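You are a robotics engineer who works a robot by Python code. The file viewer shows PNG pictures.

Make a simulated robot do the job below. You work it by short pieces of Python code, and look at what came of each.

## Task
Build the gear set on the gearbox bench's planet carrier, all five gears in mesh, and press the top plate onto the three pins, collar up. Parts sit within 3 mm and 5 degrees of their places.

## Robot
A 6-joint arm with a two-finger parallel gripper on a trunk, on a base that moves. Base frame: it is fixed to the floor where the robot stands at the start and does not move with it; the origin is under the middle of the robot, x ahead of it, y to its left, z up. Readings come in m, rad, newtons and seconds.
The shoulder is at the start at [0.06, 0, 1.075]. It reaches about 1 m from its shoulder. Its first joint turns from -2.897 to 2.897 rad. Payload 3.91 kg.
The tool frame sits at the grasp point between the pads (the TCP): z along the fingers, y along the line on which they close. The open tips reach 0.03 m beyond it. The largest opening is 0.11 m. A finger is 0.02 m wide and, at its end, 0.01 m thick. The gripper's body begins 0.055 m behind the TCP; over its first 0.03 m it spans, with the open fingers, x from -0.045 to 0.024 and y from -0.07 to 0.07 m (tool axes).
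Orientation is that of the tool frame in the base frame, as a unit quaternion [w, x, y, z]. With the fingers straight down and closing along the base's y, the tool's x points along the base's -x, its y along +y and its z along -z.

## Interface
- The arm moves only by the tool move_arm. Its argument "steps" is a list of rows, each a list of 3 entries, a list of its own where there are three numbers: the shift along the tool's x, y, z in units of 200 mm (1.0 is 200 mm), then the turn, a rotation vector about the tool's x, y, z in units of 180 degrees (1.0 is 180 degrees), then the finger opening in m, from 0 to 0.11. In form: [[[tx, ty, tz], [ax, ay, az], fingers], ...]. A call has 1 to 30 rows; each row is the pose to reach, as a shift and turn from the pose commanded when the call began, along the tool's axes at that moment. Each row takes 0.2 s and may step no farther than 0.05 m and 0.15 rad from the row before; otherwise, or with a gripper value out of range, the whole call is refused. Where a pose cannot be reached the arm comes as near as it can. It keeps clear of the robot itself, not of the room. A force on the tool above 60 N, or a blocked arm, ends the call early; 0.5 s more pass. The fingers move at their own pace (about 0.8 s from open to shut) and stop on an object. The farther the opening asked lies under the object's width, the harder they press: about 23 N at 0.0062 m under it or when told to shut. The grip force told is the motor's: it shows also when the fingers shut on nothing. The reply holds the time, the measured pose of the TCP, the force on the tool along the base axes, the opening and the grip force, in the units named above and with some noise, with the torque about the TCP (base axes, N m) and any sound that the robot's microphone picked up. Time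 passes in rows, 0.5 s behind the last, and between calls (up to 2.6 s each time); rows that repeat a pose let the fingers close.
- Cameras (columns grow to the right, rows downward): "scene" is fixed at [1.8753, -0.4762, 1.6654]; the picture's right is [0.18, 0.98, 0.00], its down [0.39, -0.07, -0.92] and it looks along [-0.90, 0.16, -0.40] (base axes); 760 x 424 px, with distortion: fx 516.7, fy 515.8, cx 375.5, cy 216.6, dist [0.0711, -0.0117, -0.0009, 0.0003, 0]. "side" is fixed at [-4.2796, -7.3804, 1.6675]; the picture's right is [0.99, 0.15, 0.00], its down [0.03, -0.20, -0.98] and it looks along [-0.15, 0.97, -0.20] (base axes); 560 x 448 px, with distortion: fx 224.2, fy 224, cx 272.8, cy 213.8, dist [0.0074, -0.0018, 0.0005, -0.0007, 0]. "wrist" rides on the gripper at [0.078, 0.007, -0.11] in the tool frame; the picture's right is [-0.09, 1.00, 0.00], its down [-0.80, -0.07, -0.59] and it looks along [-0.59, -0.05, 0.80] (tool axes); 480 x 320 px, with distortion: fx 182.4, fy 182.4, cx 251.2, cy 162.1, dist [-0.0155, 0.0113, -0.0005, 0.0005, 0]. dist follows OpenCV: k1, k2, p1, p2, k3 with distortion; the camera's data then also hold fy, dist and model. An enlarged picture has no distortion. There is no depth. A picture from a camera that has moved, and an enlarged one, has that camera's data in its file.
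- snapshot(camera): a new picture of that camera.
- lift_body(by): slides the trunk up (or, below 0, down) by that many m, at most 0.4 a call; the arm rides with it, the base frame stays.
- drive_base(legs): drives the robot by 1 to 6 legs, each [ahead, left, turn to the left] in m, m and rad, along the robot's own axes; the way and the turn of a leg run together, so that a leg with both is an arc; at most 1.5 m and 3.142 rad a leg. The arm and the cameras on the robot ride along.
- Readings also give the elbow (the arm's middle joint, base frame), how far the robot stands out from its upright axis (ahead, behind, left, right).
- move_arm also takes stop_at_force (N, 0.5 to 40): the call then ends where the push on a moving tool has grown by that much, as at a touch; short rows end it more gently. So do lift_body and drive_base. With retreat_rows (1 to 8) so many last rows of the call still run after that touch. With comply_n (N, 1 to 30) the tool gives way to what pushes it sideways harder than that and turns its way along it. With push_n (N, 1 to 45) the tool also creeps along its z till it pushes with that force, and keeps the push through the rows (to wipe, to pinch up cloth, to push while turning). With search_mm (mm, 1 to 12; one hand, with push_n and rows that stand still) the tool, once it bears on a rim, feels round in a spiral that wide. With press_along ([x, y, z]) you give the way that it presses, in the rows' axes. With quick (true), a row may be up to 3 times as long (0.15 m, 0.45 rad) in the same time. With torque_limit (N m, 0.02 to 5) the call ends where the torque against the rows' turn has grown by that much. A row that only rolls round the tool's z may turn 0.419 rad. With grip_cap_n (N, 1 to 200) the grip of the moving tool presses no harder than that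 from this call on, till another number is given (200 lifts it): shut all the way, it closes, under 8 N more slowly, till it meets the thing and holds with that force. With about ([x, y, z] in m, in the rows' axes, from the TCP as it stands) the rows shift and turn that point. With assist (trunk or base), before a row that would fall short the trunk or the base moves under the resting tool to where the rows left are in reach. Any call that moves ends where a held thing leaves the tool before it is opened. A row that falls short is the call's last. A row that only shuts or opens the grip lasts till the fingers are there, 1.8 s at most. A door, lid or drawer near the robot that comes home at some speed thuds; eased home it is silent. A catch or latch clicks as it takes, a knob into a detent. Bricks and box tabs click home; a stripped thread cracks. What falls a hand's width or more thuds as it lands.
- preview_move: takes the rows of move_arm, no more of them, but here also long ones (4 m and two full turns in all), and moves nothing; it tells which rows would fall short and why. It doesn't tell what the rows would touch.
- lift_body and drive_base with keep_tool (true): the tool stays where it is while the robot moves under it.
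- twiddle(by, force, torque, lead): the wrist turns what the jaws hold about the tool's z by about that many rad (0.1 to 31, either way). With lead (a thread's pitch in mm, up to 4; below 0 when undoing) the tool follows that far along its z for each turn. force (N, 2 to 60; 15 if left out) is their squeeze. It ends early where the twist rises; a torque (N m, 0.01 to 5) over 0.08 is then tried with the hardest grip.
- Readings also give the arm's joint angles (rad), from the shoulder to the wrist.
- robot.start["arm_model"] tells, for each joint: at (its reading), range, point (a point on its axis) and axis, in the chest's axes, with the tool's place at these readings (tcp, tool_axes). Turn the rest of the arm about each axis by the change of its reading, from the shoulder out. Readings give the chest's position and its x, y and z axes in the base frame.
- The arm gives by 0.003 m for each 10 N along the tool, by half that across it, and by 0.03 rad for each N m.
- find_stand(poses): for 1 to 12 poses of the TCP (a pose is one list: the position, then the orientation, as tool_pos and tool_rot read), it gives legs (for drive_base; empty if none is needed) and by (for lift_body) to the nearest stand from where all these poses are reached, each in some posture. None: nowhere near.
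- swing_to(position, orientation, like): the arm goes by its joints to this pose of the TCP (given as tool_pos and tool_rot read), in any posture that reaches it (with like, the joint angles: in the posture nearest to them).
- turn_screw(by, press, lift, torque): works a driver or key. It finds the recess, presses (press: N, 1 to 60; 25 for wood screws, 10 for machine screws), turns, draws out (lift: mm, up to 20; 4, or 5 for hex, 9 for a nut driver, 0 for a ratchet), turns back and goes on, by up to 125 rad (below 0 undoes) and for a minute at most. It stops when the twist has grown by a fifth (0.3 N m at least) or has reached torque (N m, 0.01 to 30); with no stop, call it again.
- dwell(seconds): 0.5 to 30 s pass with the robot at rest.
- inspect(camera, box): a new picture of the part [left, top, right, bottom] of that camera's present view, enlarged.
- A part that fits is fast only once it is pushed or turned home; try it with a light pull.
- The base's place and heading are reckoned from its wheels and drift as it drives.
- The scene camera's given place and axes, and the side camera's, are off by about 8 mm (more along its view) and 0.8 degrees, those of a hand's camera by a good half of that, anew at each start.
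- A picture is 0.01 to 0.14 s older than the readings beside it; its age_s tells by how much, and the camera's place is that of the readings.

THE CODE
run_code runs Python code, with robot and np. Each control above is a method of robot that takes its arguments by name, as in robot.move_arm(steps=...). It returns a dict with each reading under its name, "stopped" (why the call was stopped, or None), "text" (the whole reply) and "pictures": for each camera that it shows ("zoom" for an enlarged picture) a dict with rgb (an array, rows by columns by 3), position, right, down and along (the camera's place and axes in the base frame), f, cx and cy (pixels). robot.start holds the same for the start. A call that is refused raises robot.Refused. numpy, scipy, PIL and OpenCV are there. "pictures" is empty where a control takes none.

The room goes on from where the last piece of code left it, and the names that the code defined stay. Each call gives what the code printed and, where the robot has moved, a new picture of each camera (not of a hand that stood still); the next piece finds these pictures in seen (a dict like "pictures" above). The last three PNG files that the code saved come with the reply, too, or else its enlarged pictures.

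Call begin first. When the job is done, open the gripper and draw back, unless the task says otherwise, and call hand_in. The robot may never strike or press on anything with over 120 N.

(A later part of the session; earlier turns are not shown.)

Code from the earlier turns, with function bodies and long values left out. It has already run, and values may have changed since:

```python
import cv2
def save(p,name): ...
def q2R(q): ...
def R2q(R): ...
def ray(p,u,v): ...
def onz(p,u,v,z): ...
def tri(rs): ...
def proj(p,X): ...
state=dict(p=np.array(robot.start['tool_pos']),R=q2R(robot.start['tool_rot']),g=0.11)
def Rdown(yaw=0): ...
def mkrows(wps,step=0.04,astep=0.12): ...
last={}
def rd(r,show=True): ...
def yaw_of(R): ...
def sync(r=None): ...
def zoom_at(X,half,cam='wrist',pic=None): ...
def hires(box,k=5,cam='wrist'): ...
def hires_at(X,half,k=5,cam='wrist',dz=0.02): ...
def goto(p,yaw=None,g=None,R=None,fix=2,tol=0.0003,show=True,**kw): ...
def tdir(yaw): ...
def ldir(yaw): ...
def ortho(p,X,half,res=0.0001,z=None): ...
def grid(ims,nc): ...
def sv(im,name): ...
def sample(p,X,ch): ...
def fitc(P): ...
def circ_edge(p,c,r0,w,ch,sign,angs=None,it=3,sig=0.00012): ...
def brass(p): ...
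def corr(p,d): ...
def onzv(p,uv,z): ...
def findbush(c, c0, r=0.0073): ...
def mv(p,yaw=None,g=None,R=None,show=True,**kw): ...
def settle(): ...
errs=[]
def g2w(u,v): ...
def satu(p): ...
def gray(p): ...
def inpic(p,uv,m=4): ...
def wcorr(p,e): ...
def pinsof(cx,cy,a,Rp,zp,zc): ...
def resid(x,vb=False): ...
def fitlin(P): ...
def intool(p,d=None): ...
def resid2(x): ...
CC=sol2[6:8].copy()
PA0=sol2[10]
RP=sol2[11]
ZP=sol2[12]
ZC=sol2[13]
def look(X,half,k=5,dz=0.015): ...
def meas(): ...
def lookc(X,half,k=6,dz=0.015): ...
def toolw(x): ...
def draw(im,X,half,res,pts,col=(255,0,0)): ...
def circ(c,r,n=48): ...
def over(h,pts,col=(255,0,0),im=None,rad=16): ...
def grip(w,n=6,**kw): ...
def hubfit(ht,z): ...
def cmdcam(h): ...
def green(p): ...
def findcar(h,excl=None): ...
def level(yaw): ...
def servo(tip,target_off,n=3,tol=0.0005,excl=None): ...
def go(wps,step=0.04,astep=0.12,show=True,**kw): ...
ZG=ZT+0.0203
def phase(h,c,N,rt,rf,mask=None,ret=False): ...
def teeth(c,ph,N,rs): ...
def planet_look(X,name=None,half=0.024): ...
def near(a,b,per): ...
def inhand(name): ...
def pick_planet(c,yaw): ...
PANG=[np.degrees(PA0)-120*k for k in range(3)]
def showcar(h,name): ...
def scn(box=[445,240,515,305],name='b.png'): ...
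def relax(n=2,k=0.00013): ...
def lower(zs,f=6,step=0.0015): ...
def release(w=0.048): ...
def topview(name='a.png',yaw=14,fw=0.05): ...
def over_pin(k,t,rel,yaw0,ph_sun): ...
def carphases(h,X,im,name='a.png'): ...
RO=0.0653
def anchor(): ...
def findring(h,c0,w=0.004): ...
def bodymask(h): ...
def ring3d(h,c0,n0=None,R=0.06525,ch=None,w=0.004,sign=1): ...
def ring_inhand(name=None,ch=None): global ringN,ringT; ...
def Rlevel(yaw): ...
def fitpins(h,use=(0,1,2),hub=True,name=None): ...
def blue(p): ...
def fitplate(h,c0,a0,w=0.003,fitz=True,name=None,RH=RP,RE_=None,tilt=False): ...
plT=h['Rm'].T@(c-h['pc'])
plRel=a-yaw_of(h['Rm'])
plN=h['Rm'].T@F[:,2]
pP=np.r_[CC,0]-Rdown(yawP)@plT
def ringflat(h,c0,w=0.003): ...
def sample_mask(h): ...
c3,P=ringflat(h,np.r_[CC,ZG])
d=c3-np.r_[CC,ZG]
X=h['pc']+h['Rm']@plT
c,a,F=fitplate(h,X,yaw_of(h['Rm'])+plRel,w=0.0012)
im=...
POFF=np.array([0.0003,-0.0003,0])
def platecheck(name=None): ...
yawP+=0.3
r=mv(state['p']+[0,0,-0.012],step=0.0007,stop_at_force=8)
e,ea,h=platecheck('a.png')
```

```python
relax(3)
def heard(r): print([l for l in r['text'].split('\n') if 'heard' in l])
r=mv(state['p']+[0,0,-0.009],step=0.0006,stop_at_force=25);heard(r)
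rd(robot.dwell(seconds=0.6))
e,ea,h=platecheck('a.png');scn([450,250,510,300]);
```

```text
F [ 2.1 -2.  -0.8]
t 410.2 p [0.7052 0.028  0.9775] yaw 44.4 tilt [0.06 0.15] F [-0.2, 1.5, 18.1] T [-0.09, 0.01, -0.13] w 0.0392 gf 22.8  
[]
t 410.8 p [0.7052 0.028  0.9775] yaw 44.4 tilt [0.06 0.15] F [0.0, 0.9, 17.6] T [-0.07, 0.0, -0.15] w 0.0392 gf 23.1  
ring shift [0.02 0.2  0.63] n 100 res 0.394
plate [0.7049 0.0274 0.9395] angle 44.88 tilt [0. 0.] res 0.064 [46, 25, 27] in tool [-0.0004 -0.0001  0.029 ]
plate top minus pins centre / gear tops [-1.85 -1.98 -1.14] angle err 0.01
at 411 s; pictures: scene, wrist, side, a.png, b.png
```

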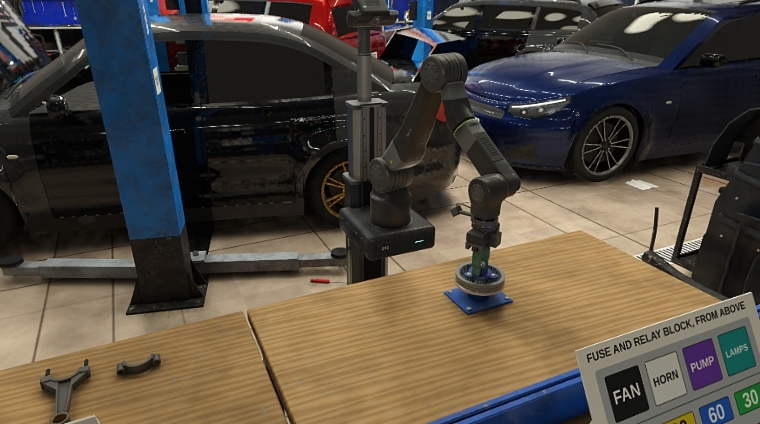

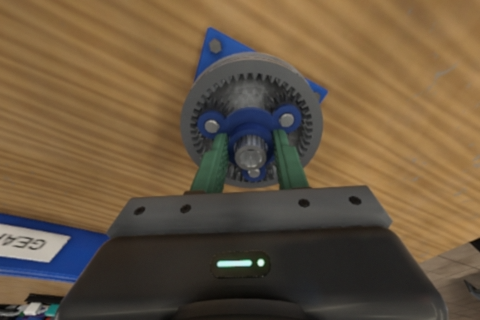

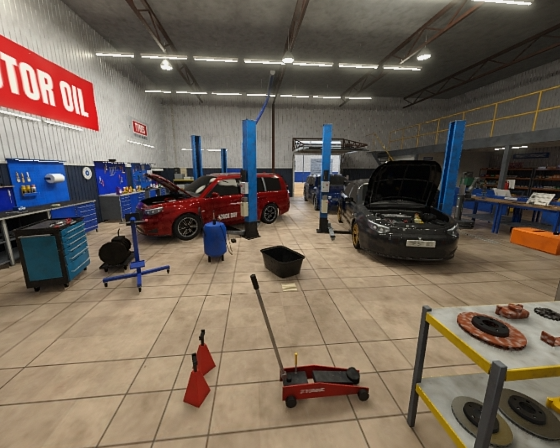

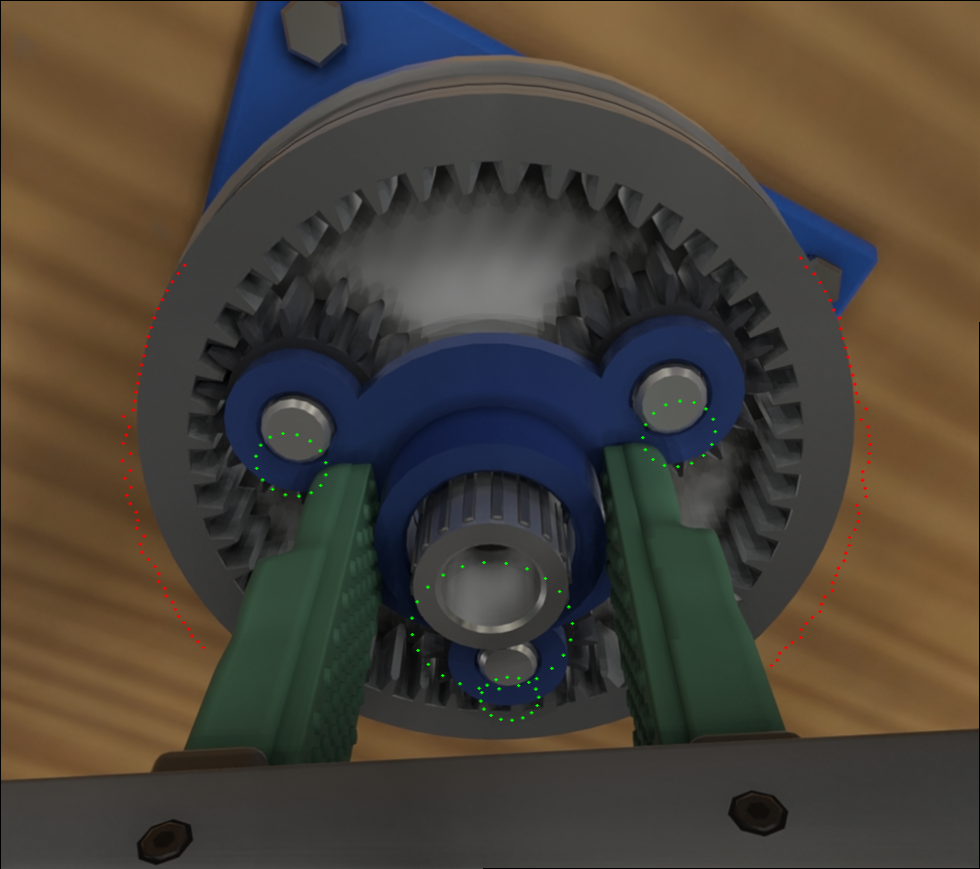

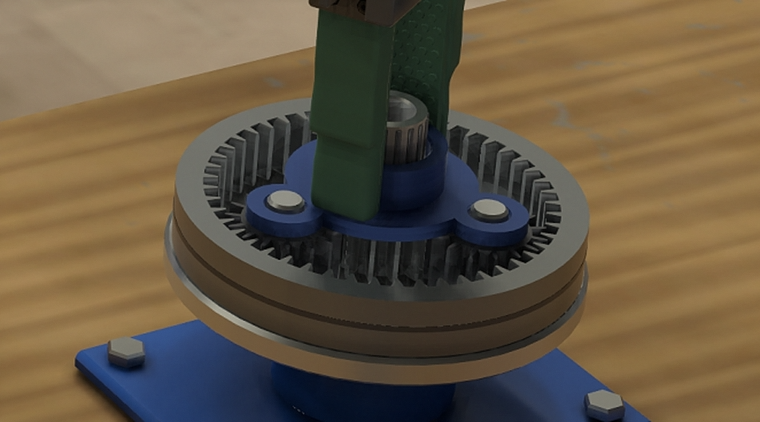

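```python
z0=state['p'][2]
r=mv(state['p']+[0,0,-0.004],step=0.0006,stop_at_force=13);heard(r)
rd(robot.dwell(seconds=0.6))
r=mv(np.r_[state['p'][:2],z0+0.009],step=0.002);heard(r)
rd(robot.dwell(seconds=0.6))
for i in range(5):
    r=mv(state['p']+[0,0,0.001],show=False);heard(r)
    r=robot.dwell(seconds=0.6);rd(r)
    if r['ft_force'][2]<-6: break
scn([450,250,510,300]);
```

```text
t 413.6 p [0.7052 0.0281 0.9774] yaw 44.4 tilt [0. 0.] F [-2.0, 1.8, 1.2] T [-0.09, -0.02, -0.03] w 0.0392 gf 22.8 STOP stopped in row 7: the force on the tool changed by as much as was asked; the commanded pose now lies on the row's line, as far along as the tool got
[]
t 414.2 p [0.7052 0.0281 0.9774] yaw 44.4 tilt [0.11 0.04] F [1.1, 1.6, 1.2] T [-0.01, 0.01, 0.01] w 0.0392 gf 22.9  
t 414.4 p [0.7052 0.0281 0.9774] yaw 44.4 tilt [0.06 0.15] F [1.6, 1.6, 1.3] T [-0.04, 0.08, -0.08] w 0.0392 gf 23.3  
[]
t 415.0 p [0.7052 0.0281 0.9774] yaw 44.4 tilt [0.17 0.19] F [1.2, 1.3, 1.2] T [-0.04, 0.02, -0.05] w 0.0392 gf 23.0  
[]
t 416.0 p [0.7052 0.0281 0.9774] yaw 44.4 tilt [0.17 0.19] F [1.8, 1.7, -1.3] T [-0.05, -0.02, -0.04] w 0.0392 gf 23.1  
[]
t 417.0 p [0.7052 0.0281 0.9774] yaw 44.4 tilt [0.17 0.19] F [2.3, 1.1, -3.2] T [-0.06, -0.05, -0.01] w 0.0392 gf 23.0  
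[]
t 418.0 p [0.7052 0.0281 0.9774] yaw 44.4 tilt [0.17 0.19] F [-1.7, 2.7, -6.7] T [-0.03, 0.02, -0.03] w 0.0392 gf 23.1
at 418 s; pictures: scene, wrist, side, b.png
```

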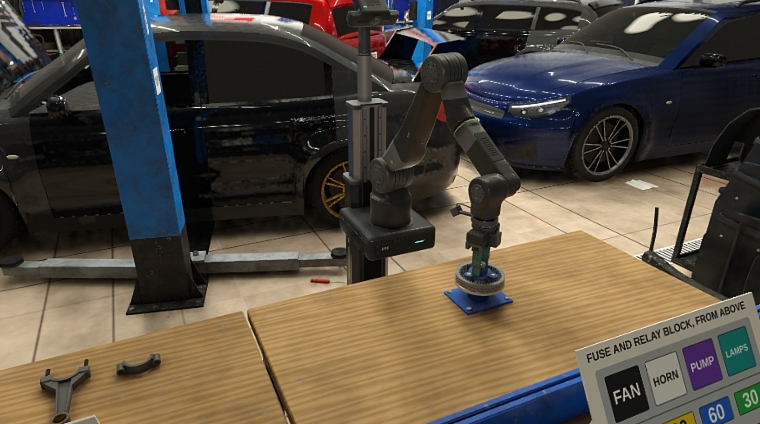

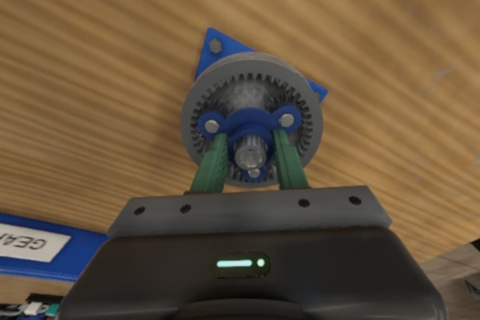

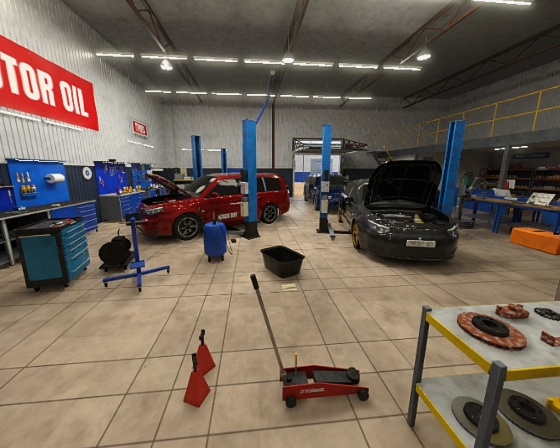

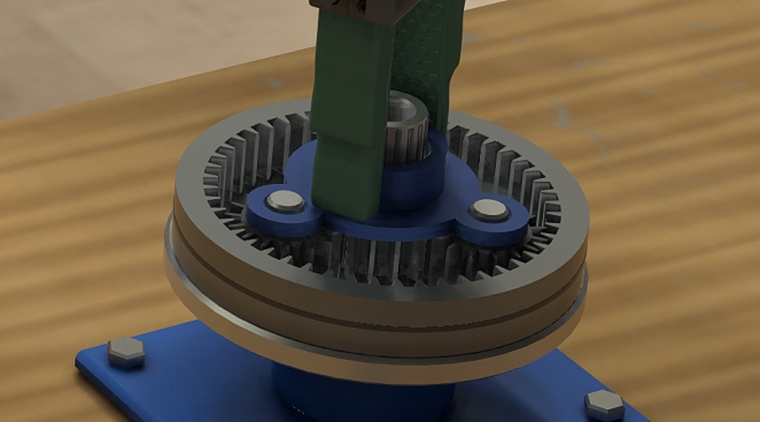

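```python
r=mv(state['p']+[0,0,-0.0025],step=0.001);heard(r)
r=grip(0.048,4);heard(r)
r=mv(state['p']+[0,0,0.03],step=0.005,stop_at_force=6);heard(r)
mv(np.r_[state['p'][:2],1.03],show=False)
mv(np.r_[CC,1.03]+0.035*tdir(14),14,g=0.11,show=False);anchor()
h=lookc(np.r_[CC,0.945],0.074,k=5)
c3,P=ringflat(h,np.r_[CC,ZG],w=0.004)
c,a,F=fitplate(h,c3+[0,0,0.007],PANG[0],tilt=True)
print('plate minus ring',((c-c3)*1000).round(2))
im=ortho(h,c3,0.07,0.00012);sv(np.clip((im/255.)**0.7*300,0,255).astype(np.uint8),'a.png')
mv([0.55,0.1,1.16],14)
scn([450,250,510,300]);
```

```text
t 418.9 p [0.7052 0.0281 0.9774] yaw 44.4 tilt [0.17 0.19] F [-2.7, 2.4, 1.4] T [-0.02, 0.07, -0.02] w 0.0392 gf 23.2  
[]
t 420.9 p [0.705  0.0277 0.9777] yaw 44.4 tilt [0.11 0.04] F [0.4, 0.0, 0.4] T [-0.03, -0.02, 0.01] w 0.0486 gf 0.1  
[]
t 422.5 p [0.7054 0.0284 1.006 ] yaw 44.4 tilt [0.11 0.04] F [0.1, 0.2, -0.1] T [-0.02, -0.04, 0.01] w 0.0486 gf 0.0  
[]
anchor [ 0.6  2.  -1.3]
ring shift [-0.66  0.81  0.89] n 186 res 0.042
plate [0.706  0.0298 0.9497] angle 44.92 tilt [ 2.21 -0.62] res 0.069 [42, 27, 38] in tool [ 0.0362 -0.0018  0.0791]
plate minus ring [ 0.3  -0.54  8.82]
t 427.3 p [0.5512 0.1005 1.1594] yaw 14.0 tilt [-0.03  0.23] F [-0.2, -0.3, -0.2] T [-0.03, 0.02, 0.01] w 0.1096 gf 0.0
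at 427 s; pictures: scene, wrist, side, a.png, b.png
```

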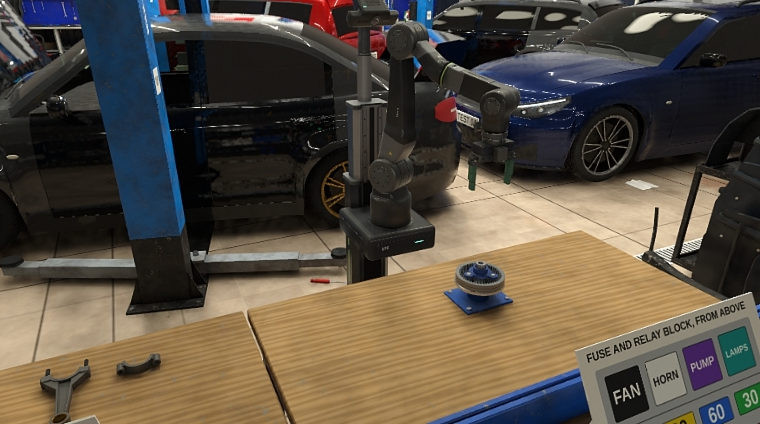

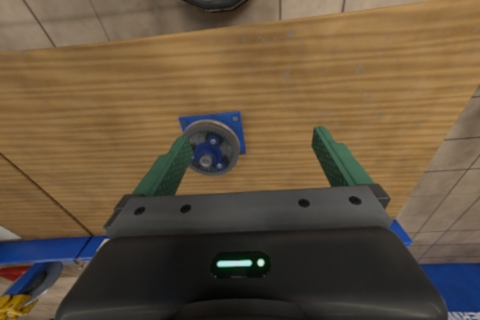

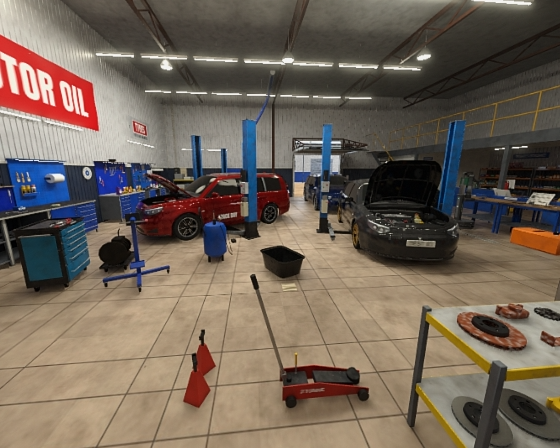

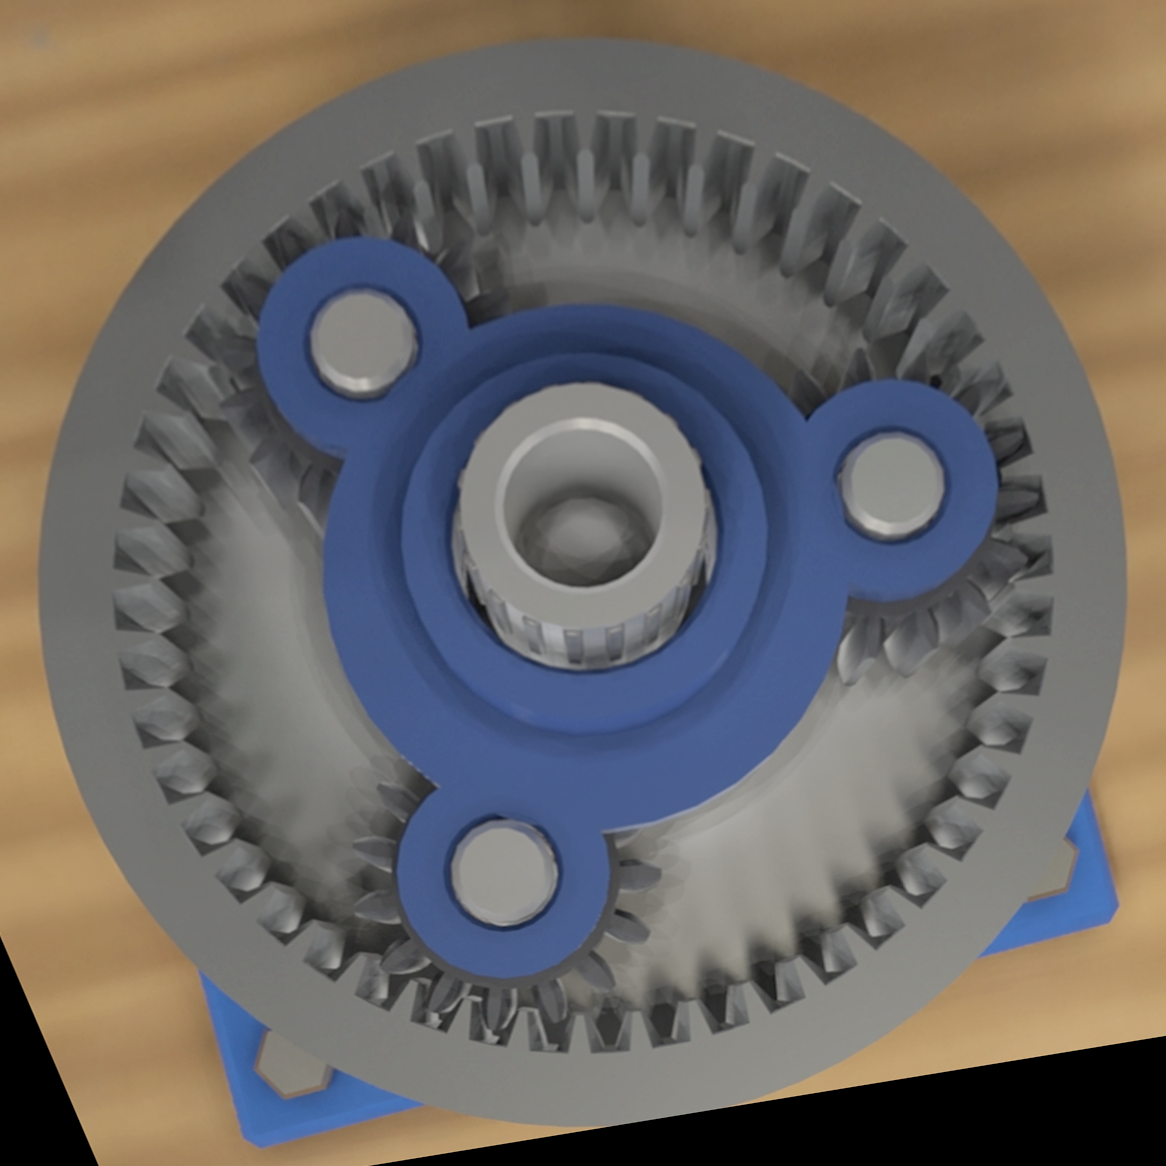

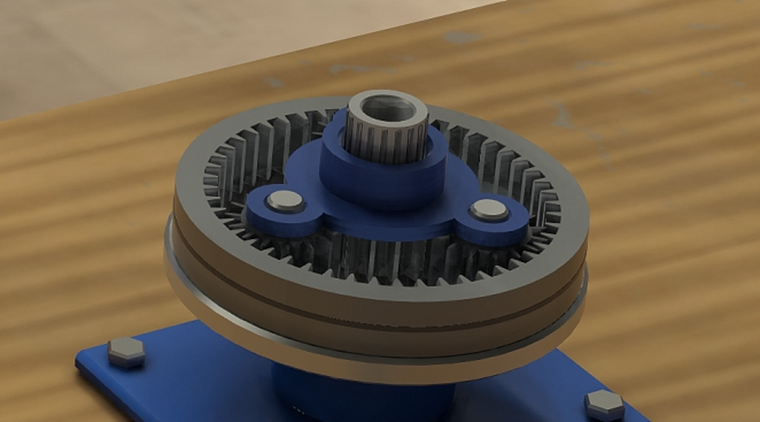

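Request:
hand_in()

```text
Handed in.
```

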